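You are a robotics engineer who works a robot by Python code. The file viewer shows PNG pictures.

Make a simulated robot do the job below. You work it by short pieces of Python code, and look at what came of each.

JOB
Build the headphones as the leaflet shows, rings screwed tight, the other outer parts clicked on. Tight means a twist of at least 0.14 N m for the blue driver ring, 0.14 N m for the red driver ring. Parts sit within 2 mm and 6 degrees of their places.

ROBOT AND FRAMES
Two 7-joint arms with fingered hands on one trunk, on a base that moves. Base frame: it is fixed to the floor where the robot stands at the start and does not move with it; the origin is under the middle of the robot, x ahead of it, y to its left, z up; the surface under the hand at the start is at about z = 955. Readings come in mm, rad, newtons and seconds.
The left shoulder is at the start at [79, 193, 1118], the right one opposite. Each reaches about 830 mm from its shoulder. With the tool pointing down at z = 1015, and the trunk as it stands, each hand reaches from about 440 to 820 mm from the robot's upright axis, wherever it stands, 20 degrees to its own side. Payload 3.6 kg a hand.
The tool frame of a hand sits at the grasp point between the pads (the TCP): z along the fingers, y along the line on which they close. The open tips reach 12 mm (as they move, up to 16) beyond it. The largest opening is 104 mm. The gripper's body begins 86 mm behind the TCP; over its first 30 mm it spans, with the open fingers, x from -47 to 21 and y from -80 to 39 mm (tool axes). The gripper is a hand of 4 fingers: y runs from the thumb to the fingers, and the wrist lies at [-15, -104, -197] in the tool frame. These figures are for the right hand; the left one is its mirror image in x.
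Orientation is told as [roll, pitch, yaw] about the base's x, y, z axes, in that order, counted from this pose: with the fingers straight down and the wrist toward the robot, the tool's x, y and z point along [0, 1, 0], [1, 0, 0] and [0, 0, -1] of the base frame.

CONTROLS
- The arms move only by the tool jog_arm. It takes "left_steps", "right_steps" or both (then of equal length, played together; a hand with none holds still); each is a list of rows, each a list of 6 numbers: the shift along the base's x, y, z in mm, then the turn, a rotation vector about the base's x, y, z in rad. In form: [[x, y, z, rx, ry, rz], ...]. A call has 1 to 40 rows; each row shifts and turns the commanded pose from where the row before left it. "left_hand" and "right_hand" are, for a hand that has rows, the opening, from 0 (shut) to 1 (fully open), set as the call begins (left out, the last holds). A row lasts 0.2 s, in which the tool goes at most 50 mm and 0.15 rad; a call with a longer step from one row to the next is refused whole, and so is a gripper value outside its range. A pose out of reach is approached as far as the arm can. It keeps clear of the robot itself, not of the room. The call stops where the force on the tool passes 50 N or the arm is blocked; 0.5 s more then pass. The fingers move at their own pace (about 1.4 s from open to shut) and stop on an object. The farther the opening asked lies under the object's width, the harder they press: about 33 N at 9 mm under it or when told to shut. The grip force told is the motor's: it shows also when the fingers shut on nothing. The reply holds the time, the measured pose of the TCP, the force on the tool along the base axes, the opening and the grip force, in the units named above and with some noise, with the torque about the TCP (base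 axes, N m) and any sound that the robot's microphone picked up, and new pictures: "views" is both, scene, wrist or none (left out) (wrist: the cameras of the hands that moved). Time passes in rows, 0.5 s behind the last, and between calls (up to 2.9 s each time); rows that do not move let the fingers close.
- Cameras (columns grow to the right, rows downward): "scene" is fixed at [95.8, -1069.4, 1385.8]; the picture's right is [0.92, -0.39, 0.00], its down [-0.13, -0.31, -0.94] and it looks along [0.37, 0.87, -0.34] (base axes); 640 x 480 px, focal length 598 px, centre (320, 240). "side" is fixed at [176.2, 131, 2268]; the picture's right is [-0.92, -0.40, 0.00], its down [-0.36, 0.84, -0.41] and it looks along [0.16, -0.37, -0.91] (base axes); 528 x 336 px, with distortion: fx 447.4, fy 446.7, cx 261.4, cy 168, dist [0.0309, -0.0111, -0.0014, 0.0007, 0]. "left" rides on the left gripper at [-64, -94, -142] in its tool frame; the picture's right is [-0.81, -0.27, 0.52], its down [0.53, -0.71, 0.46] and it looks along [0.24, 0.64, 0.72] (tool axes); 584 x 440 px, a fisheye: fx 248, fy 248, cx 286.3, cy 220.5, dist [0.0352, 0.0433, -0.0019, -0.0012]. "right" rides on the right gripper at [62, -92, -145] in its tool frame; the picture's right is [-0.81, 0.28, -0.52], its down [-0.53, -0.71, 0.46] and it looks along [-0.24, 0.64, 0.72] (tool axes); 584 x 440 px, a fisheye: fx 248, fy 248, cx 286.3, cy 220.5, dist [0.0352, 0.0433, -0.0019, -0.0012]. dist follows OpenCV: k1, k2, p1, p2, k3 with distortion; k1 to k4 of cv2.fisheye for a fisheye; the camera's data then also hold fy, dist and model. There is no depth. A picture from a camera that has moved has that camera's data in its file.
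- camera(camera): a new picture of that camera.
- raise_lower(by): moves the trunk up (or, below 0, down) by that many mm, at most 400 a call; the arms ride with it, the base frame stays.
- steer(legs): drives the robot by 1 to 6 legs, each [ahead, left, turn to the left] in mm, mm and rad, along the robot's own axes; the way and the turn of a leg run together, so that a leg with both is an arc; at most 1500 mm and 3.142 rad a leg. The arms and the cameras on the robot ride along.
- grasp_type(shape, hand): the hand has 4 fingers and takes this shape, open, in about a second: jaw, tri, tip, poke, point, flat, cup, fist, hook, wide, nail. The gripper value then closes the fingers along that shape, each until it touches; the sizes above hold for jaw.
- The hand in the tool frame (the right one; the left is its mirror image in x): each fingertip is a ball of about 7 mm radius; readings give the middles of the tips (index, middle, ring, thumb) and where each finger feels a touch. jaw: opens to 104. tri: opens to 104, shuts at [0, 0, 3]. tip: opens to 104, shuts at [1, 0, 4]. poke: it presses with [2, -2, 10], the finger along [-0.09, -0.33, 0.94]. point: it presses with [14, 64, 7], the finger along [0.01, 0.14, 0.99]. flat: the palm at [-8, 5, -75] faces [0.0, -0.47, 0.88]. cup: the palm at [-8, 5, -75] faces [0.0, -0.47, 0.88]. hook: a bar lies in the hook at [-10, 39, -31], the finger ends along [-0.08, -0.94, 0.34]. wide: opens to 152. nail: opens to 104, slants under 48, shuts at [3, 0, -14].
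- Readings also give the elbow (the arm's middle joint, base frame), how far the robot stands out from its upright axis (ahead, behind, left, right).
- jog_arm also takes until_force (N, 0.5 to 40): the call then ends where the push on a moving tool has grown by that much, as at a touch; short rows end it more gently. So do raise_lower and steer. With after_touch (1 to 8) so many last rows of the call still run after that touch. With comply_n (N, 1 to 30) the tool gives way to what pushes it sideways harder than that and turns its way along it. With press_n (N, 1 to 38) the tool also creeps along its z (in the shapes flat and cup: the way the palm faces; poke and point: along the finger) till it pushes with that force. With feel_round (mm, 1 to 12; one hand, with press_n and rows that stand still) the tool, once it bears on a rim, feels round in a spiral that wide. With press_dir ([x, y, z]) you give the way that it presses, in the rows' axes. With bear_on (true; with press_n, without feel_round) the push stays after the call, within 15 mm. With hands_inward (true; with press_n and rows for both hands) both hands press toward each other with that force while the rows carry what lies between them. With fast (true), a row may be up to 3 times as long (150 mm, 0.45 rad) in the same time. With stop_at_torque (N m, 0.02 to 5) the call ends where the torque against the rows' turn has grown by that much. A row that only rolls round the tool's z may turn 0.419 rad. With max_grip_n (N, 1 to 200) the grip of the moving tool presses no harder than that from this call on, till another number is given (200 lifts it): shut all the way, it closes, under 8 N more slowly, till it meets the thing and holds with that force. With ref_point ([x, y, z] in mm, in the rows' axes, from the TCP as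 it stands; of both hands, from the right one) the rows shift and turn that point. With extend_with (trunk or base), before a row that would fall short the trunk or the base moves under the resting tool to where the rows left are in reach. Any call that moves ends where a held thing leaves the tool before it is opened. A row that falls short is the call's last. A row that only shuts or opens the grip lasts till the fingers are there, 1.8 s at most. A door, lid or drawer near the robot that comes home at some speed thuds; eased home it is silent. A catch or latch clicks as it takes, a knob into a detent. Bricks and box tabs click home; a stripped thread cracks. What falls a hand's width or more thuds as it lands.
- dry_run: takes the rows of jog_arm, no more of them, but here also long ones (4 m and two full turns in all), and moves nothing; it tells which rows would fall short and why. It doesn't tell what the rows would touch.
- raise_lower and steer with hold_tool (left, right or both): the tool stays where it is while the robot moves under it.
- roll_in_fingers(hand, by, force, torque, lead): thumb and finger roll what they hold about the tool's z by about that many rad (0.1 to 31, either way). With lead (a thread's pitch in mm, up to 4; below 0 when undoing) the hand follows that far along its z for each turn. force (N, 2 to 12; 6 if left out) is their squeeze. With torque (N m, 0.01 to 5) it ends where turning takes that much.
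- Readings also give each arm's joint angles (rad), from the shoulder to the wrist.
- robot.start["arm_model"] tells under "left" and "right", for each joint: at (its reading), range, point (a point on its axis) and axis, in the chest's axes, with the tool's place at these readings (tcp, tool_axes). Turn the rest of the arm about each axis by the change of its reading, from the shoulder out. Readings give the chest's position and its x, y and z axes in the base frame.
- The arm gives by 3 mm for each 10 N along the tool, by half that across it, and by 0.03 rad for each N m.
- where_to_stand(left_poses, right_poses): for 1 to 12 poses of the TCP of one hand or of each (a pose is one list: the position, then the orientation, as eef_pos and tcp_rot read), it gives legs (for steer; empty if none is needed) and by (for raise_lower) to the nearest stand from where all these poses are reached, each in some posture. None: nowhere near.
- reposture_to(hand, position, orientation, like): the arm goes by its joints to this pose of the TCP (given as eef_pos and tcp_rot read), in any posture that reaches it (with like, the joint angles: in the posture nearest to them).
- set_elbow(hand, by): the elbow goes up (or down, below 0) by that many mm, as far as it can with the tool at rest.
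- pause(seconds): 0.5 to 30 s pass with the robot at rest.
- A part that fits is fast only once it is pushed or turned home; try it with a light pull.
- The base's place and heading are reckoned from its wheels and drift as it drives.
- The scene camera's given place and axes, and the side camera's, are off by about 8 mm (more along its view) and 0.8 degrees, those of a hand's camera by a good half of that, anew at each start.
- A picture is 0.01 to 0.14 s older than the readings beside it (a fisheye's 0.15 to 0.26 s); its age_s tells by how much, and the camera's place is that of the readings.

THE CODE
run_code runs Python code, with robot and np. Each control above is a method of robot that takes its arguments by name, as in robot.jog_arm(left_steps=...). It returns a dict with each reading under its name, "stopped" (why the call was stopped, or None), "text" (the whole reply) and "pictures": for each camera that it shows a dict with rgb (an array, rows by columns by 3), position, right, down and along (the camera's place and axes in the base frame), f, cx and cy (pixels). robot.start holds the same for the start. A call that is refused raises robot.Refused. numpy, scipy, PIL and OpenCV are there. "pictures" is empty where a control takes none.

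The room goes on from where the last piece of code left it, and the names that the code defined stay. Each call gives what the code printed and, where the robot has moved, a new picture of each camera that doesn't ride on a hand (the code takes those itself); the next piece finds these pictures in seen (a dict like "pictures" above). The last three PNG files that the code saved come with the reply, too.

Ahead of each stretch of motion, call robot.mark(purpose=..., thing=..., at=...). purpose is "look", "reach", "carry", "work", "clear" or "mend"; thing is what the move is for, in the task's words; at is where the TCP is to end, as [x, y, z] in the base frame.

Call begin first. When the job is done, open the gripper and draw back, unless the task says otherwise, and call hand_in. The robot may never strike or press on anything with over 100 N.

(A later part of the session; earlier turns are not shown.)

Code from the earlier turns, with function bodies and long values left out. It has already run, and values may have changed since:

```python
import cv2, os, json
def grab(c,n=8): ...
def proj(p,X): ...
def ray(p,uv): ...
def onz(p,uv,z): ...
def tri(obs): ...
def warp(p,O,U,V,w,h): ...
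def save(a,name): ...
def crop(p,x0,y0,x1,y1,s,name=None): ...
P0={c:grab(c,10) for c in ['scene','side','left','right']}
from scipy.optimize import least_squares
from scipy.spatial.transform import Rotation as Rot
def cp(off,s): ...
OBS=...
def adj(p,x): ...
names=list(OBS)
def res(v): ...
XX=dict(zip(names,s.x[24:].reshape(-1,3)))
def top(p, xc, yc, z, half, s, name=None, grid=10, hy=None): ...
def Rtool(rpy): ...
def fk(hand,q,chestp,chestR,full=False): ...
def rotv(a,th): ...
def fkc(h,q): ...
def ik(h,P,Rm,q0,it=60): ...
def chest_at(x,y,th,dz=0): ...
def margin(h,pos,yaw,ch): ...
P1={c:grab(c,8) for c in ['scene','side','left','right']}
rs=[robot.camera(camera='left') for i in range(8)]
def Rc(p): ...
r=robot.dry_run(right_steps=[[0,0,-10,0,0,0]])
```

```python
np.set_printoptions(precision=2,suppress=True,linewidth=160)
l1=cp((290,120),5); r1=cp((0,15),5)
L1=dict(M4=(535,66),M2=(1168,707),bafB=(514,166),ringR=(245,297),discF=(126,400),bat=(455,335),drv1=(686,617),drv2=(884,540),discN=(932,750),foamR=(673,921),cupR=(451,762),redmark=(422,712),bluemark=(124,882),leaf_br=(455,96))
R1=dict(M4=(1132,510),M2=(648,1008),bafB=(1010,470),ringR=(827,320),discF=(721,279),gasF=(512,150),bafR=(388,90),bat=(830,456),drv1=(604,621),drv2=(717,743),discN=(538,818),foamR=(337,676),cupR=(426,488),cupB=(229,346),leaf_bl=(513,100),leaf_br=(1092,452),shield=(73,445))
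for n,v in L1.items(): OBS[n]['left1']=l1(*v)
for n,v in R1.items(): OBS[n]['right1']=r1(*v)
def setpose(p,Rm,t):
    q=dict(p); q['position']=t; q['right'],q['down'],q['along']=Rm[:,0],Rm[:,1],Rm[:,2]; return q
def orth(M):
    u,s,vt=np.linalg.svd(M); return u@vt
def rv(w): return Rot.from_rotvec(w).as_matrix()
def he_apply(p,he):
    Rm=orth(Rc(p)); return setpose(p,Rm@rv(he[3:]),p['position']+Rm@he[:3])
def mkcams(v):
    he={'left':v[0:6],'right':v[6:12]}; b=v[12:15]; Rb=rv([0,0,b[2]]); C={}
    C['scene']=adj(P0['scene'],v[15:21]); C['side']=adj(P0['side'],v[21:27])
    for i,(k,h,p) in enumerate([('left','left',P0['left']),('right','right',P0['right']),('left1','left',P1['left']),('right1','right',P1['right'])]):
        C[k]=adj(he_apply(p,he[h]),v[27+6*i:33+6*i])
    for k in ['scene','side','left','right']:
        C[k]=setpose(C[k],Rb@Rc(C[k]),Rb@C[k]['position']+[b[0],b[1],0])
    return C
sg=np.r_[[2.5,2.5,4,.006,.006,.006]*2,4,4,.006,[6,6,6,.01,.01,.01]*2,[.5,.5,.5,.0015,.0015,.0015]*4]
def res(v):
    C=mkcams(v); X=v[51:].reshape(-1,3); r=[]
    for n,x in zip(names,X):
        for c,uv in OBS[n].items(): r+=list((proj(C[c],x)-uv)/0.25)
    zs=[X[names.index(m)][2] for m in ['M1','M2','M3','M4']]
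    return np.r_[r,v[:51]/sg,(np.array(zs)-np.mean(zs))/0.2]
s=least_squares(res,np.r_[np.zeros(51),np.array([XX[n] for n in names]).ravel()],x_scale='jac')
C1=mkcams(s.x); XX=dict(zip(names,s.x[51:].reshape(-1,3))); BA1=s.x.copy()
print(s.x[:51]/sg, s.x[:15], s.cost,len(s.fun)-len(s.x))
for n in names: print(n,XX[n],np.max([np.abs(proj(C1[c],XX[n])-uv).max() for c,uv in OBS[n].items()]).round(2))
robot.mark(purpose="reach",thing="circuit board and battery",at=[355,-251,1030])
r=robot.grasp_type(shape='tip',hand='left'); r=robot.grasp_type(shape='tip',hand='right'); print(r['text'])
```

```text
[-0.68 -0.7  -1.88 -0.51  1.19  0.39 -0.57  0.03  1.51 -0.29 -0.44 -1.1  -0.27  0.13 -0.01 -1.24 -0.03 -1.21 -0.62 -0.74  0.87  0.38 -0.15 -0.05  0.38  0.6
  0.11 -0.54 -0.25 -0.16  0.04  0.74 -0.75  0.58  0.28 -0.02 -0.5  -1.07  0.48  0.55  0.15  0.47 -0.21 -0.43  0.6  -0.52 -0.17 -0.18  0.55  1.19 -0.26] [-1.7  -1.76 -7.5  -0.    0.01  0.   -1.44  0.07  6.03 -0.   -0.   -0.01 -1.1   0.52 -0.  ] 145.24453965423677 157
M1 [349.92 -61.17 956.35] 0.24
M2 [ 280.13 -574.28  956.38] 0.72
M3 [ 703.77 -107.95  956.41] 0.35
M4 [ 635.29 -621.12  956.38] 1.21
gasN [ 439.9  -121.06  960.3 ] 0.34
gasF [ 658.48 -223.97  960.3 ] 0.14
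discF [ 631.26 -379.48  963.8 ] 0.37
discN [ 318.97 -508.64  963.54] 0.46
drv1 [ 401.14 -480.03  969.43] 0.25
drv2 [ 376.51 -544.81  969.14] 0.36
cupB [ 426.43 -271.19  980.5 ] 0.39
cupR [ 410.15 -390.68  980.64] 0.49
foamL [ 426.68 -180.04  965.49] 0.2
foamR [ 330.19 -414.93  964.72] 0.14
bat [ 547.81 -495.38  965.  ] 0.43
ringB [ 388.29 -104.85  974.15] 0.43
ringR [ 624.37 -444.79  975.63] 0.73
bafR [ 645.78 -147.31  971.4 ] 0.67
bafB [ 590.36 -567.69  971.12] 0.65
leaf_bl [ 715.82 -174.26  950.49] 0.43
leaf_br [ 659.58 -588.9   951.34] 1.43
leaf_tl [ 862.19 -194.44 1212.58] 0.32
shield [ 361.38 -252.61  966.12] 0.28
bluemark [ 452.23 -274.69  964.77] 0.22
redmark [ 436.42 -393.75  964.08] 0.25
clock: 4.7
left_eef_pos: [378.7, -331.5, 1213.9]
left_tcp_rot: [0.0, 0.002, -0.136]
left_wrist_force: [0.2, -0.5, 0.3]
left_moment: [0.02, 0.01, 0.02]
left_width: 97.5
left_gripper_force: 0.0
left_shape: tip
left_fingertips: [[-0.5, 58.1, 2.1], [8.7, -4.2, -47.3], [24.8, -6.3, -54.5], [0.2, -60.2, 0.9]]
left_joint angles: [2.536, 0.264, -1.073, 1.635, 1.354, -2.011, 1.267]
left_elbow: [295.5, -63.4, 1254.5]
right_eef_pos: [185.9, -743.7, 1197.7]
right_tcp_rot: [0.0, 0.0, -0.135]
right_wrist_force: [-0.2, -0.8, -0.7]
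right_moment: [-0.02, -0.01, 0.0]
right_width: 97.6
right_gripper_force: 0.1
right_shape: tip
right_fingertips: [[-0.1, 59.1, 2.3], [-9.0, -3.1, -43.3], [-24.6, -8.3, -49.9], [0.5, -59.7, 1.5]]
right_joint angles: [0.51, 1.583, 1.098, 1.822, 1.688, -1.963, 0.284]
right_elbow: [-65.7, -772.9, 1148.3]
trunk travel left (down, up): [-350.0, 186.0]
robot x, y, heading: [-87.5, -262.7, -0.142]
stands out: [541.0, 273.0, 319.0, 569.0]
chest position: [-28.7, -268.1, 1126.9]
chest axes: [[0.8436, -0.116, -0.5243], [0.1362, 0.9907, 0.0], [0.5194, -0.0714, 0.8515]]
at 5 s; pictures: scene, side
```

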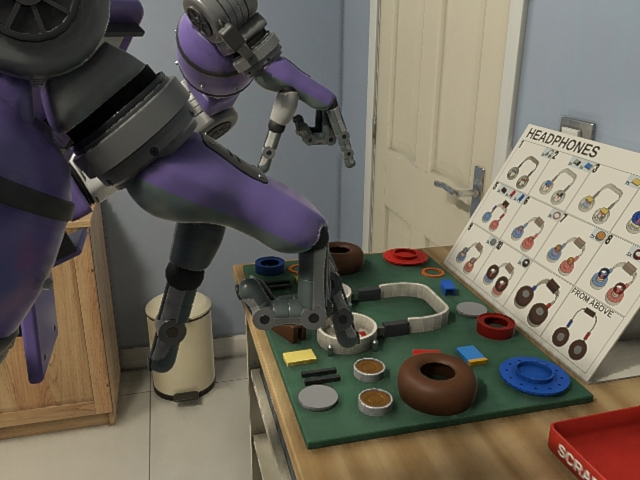

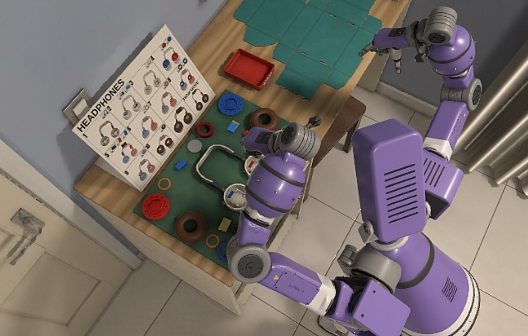

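```python
S2=setpose(grab('scene',6),Rc(C1['scene']),C1['scene']['position'])
def toolview(p,tcp,Rt,xplane,name=None,s=6):
    O=tcp+Rt@np.array([xplane,-90,-110]); a=warp(p,O,Rt[:,1]/s,Rt[:,2]/s,180*s,135*s)
    a=np.ascontiguousarray(np.clip(a*1.5,0,255).astype(np.uint8))
    for y in range(-80,90,10):
        for z in range(-100,21,10): cv2.circle(a,((y+90)*s,(z+110)*s),3 if (y==0 or z==0) else 1,(255,255,0),-1)
    if name: save(a,name)
    return a
toolview(S2,np.array([185,-745,1197.5]),Rtool([0,0,-.135]),0,'a.png')
toolview(S2,np.array([185,-745,1197.5]),Rtool([0,0,-.135]),-30,'b.png')
toolview(S2,np.array([378.5,-332.3,1214]),Rtool([0,0,-.136]),0,'c.png');
```

```text
at 7 s; pictures: a.png, b.png, c.png
```

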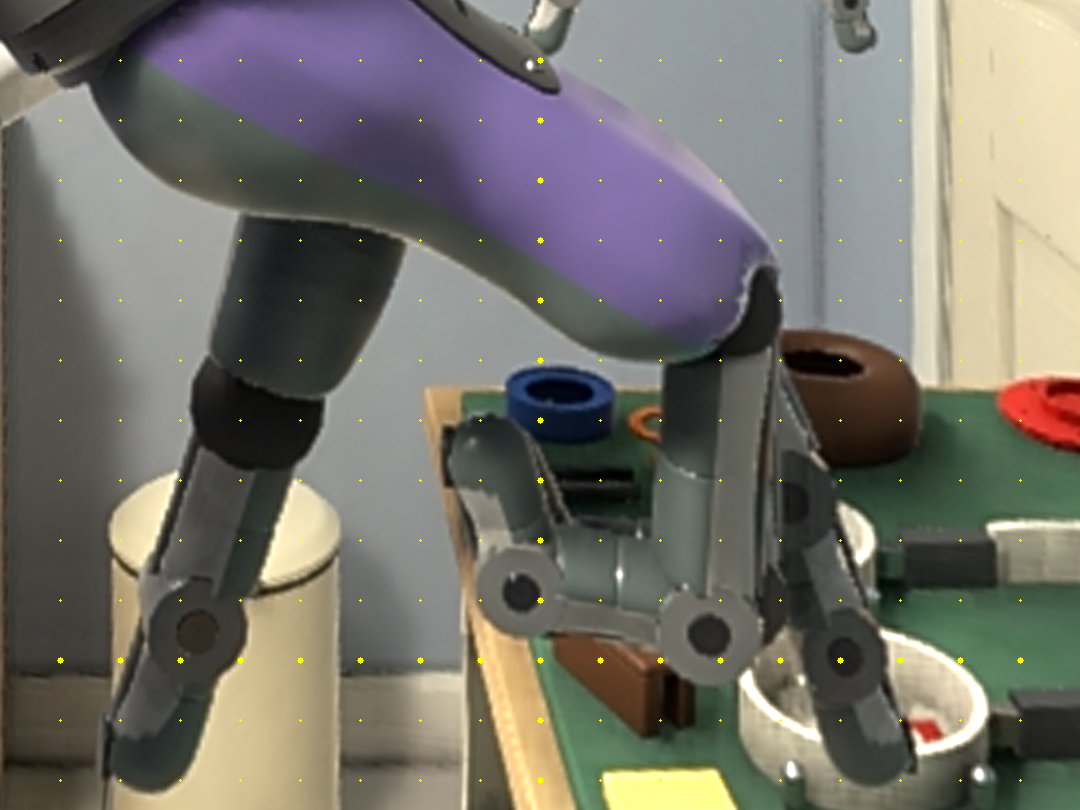

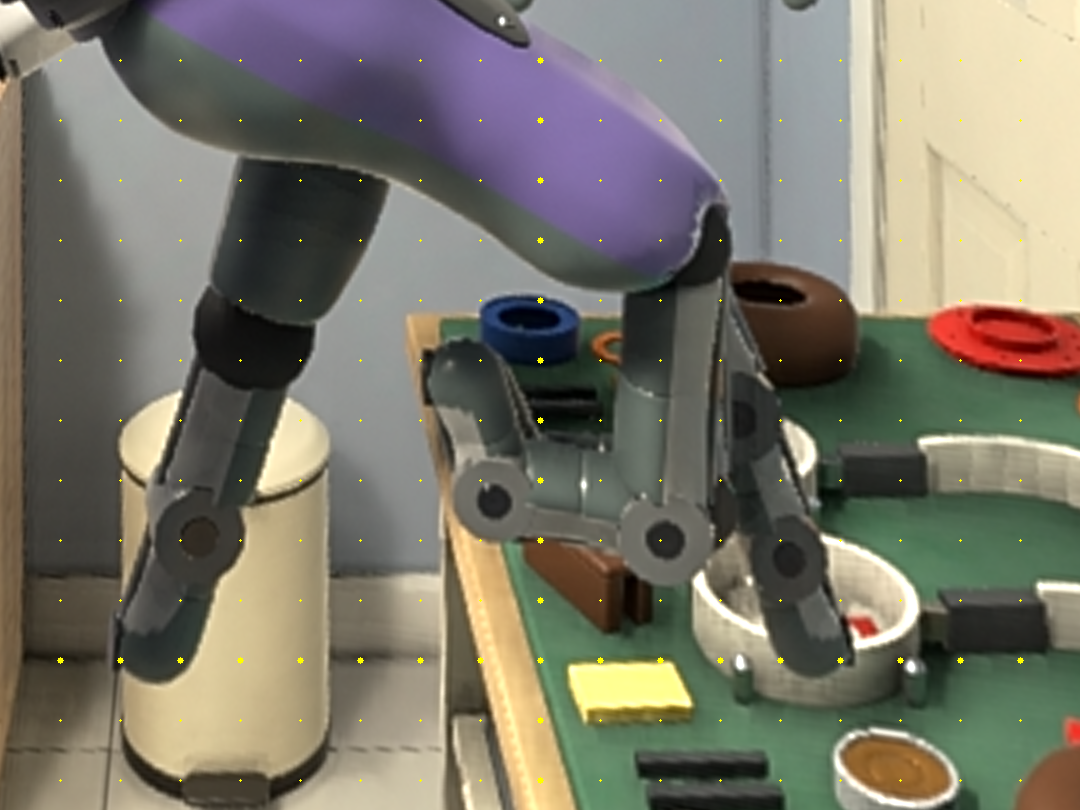

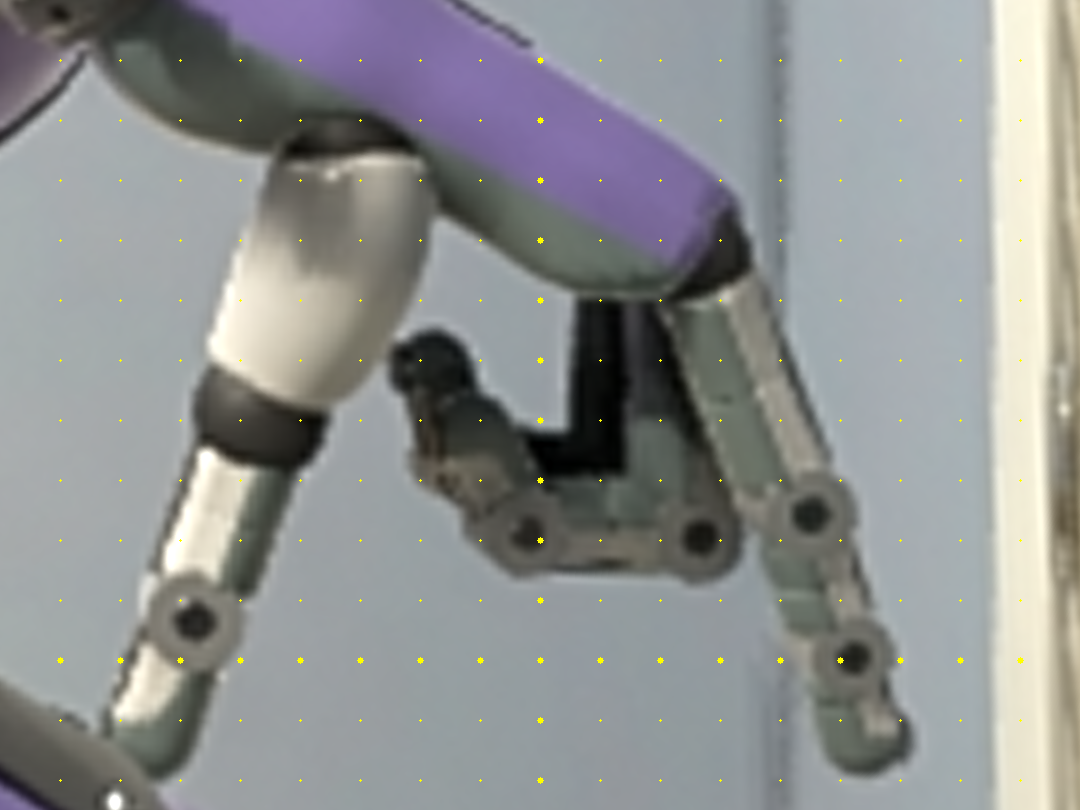

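```python
rd=r
P2={c:grab(c,6) for c in ['scene','side','left','right']}
def tipsW(rd,h,tcp=None,Rt=None):
    tcp=np.array(rd[h+'_eef_pos']) if tcp is None else tcp; Rt=Rtool(rd[h+'_tcp_rot']) if Rt is None else Rt
    return tcp+np.array(rd[h+'_fingertips'])@Rt.T
def drawballs(p,pts,box,s,rad=7,col=(255,255,0),a=None):
    if a is None: a=np.ascontiguousarray(np.clip(crop(p,*box,s)*1.3,0,255).astype(np.uint8))
    for X in pts:
        d=X-p['position']; d/=np.linalg.norm(d); e1=np.cross(d,[0.3,0.2,1]); e1/=np.linalg.norm(e1); e2=np.cross(d,e1)
        t=np.linspace(0,2*np.pi,24); uv=proj(p,X+rad*(np.cos(t)[:,None]*e1+np.sin(t)[:,None]*e2))
        q=((uv-box[:2]+.5)*s-.5).astype(np.int32); cv2.polylines(a,[q],True,col,1,cv2.LINE_AA)
    return a
T=np.r_[tipsW(rd,'left'),tipsW(rd,'right')]
a=drawballs(S2,T,(130,90,400,390),4); a=drawballs(P2['scene'],T,(130,90,400,390),4,col=(255,0,0),a=a); save(a,'a.png')
bx=(200,160,384,400)
ims=[]
for h,he in [('left',BA1[:6]),('right',BA1[6:12])]:
    a=drawballs(he_apply(P2[h],he),tipsW(rd,h),bx,4); a=drawballs(P2[h],tipsW(rd,h),bx,4,col=(255,0,0),a=a); ims.append(a)
save(np.hstack(ims),'b.png')
D2=setpose(P2['side'],Rc(C1['side']),C1['side']['position'])
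a=drawballs(D2,T,(220,10,440,180),6); a=drawballs(P2['side'],T,(220,10,440,180),6,col=(255,0,0),a=a); save(a,'c.png')
```

```text
at 11 s; pictures: a.png, b.png, c.png
```

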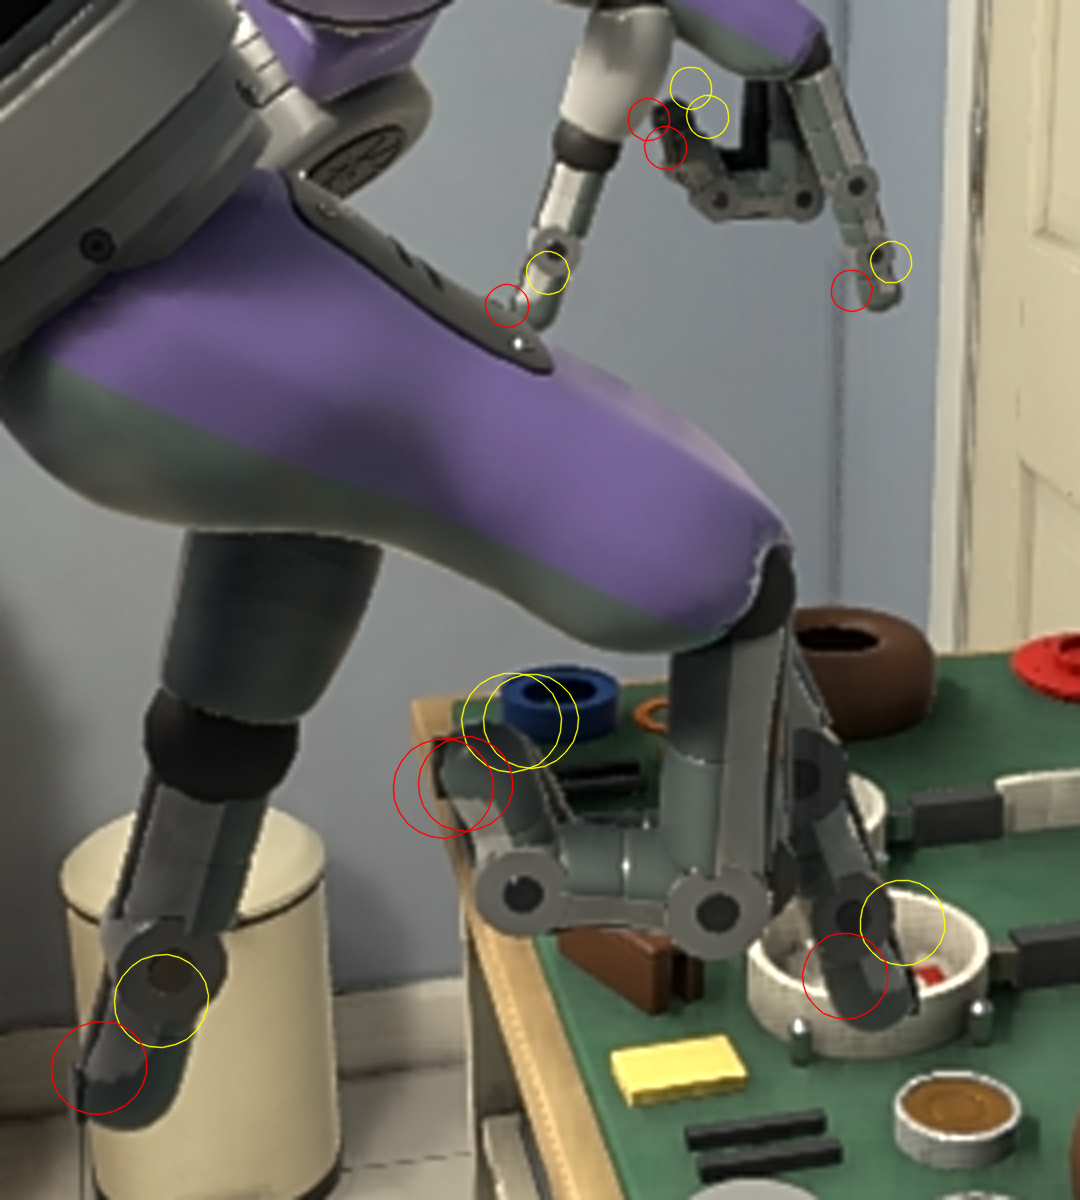

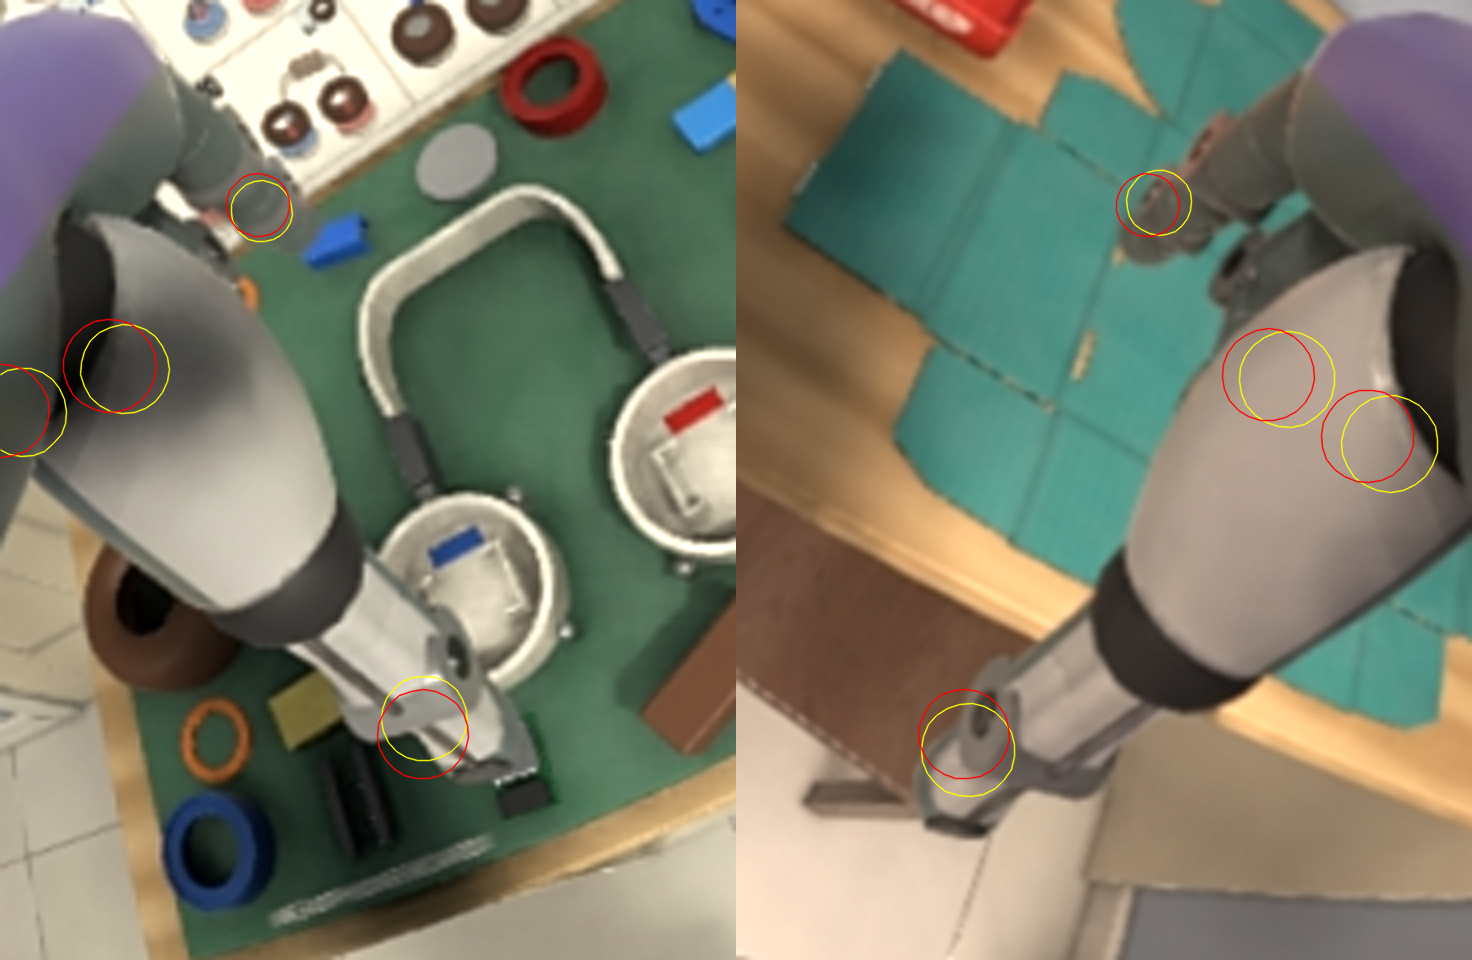

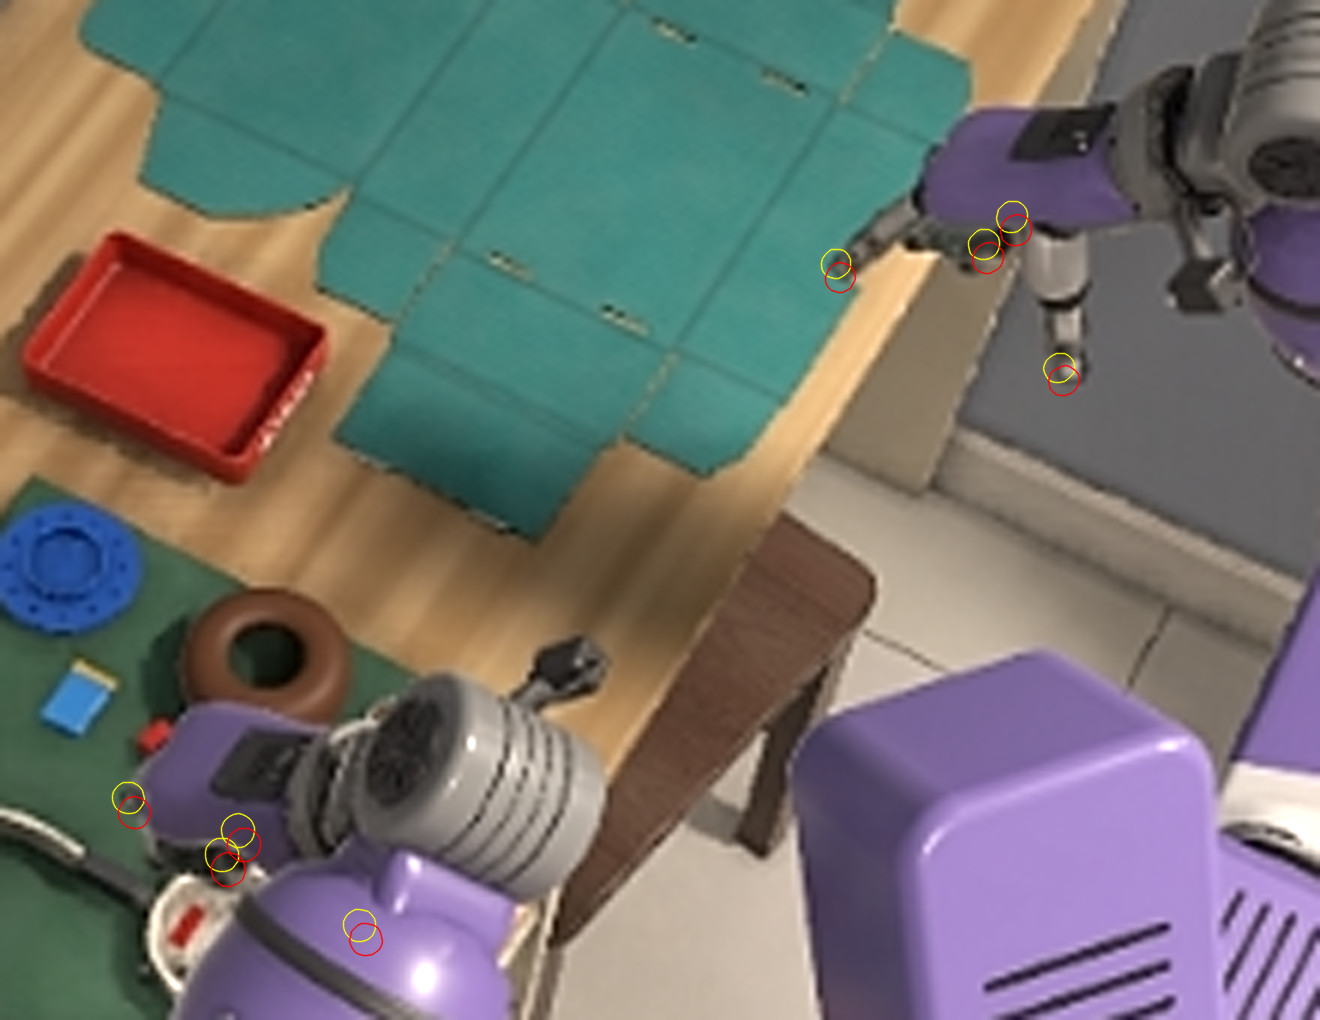

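```python
from scipy.interpolate import PchipInterpolator
CMD={'left':np.array([378.5,-332.3,1214,-0.136]),'right':np.array([185,-745,1197.5,-0.135])}
LAST={}
def curve(pts,rad=30):
    # polyline with rounded corners, densely sampled; columns x,y,z,yaw
    pts=[np.array(p,float) for p in pts]; W=np.array([1,1,1,300.]); out=[pts[0]]
    for i in range(1,len(pts)-1):
        a,b,c=pts[i-1],pts[i],pts[i+1]; la_=np.linalg.norm((b-a)*W); lc=np.linalg.norm((c-b)*W)
        ra_=min(rad,la_*.5); rc_=min(rad,lc*.5)
        p0=b+(a-b)*ra_/max(la_,1e-6); p2=b+(c-b)*rc_/max(lc,1e-6)
        for t in np.linspace(0,1,12): out.append((1-t)**2*p0+2*t*(1-t)*b+t*t*p2)
    out.append(pts[-1]); out=np.array(out)
    s=np.r_[0,np.cumsum(np.linalg.norm(np.diff(out,axis=0)*W,axis=1))+1e-9*np.arange(1,len(out))]
    return out,s
def rows_for(pts,n,rad=30):
    out,s=curve(pts,rad); t=np.linspace(0,1,n+1); u=0.35*t+0.65*(3*t*t-2*t**3)
    Q=np.stack([np.interp(u*s[-1],s,out[:,k]) for k in range(4)],1); d=np.diff(Q,axis=0)
    return [[float(a[0]),float(a[1]),float(a[2]),0,0,float(a[3])] for a in d]
def plan(left=None,right=None,step=40,rad=30,nmin=2):
    paths={h:[CMD[h]]+[np.array(p,float) for p in w] for h,w in (('left',left),('right',right)) if w is not None}
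    L=max(curve(p,rad)[1][-1] for p in paths.values()); n=max(nmin,int(np.ceil(L*1.33/step)))
    return {h+'_steps':rows_for(p,n,rad) for h,p in paths.items()},{h:p[-1] for h,p in paths.items()}
def brief(r,hs=('left','right')):
    print('stopped:',r['stopped'],'| t',r.get('clock'))
    known=('clock','left_','right_','trunk','robot x','stands','chest')
    for l in r['text'].split('\n'):
        if not l.startswith(known): print('  >>',l)
    for h in hs:
        print(' ',h,r[h+'_eef_pos'],r[h+'_tcp_rot'],'F',r[h+'_wrist_force'],'M',r[h+'_moment'],'w',r[h+'_width'],'g',r[h+'_gripper_force'],'tips',r[h+'_fingertips'][0],r[h+'_fingertips'][3],{k:v for k,v in r.items() if k.startswith(h) and ('touch' in k or 'feel' in k or 'mean' in k)})
def go(left=None,right=None,step=40,rad=30,dry=False,nmin=2,hold=0,**kw):
    rows,ends=plan(left,right,step,rad,nmin)
    for k in rows: rows[k]+=[[0]*6]*hold
    if dry:
        print(robot.dry_run(**rows)['text']); return
    r=robot.jog_arm(**rows,**kw); LAST['r']=r
    if not r['stopped']:
        for h in ends: CMD[h]=ends[h].copy()
    brief(r,tuple(ends)); return r
go(left=[[356,-252,1040,-1.64]],right=[[550,-495,1040,-0.08]],dry=True)
```

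```text
every row is in reach
left fingertips at the last pose, as now bent (base frame): [[352.0, -310.0, 1038.0], [365.0, -249.0, 1087.0], [381.0, -247.0, 1095.0], [360.0, -192.0, 1038.0]]
right fingertips at the last pose, as now bent (base frame): [[608.0, -499.0, 1039.0], [547.0, -503.0, 1088.0], [541.0, -519.0, 1097.0], [491.0, -490.0, 1039.0]]
at 13 s; pictures: scene, side
```

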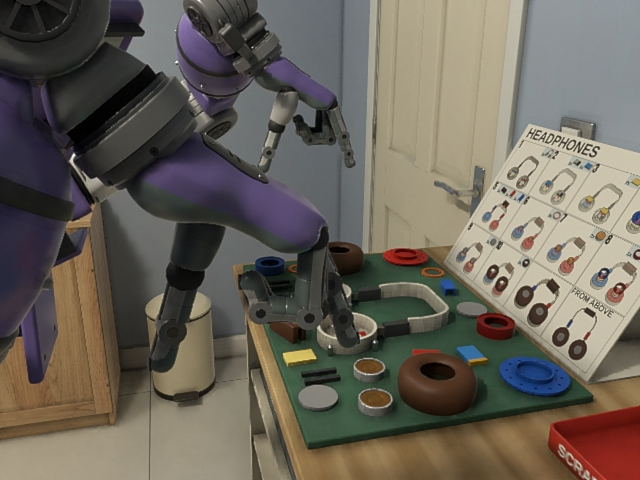

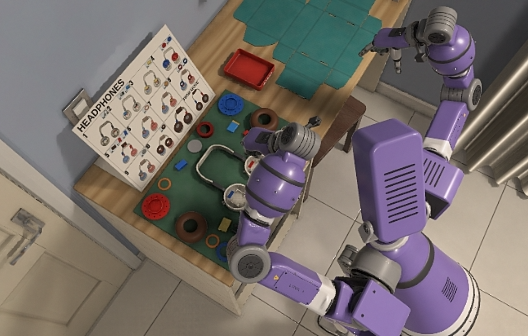

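```python
robot.mark(purpose="reach",thing="circuit board (left hand) and battery (right hand)",at=[356,-252,1040])
r=go(left=[[356,-252,1040,-1.64]],right=[[550,-495,1040,-0.08]],left_hand=0.40,right_hand=0.42)
P3={c:grab(c,8) for c in ['scene','side','left','right']}; rd3=r
crop(P3['left'],0,0,584,440,2.5,'a.png');crop(P3['right'],0,0,584,440,2.5,'b.png');
```

```text
stopped: None | t 16.6
  >> left joints allow a turn about the tool's z of: [2.618, -3.491]
  >> right joints allow a turn about the tool's z of: [0.0, -0.698]
  left [355.6, -251.9, 1040.0] [0.003, -0.002, -1.64] F [0.0, 0.7, -0.3] M [0.01, 0.0, -0.03] w 41.2 g 0.1 tips [-0.2, 28.2, 4.0] [-0.5, -29.1, 3.1] {}
  right [551.3, -492.1, 1040.6] [0.003, -0.002, -0.082] F [-1.0, -0.1, 0.0] M [0.03, 0.0, -0.03] w 42.9 g 0.1 tips [-0.3, 29.0, 3.7] [0.2, -30.5, 3.5] {}
at 17 s; pictures: scene, side, a.png, b.png
```

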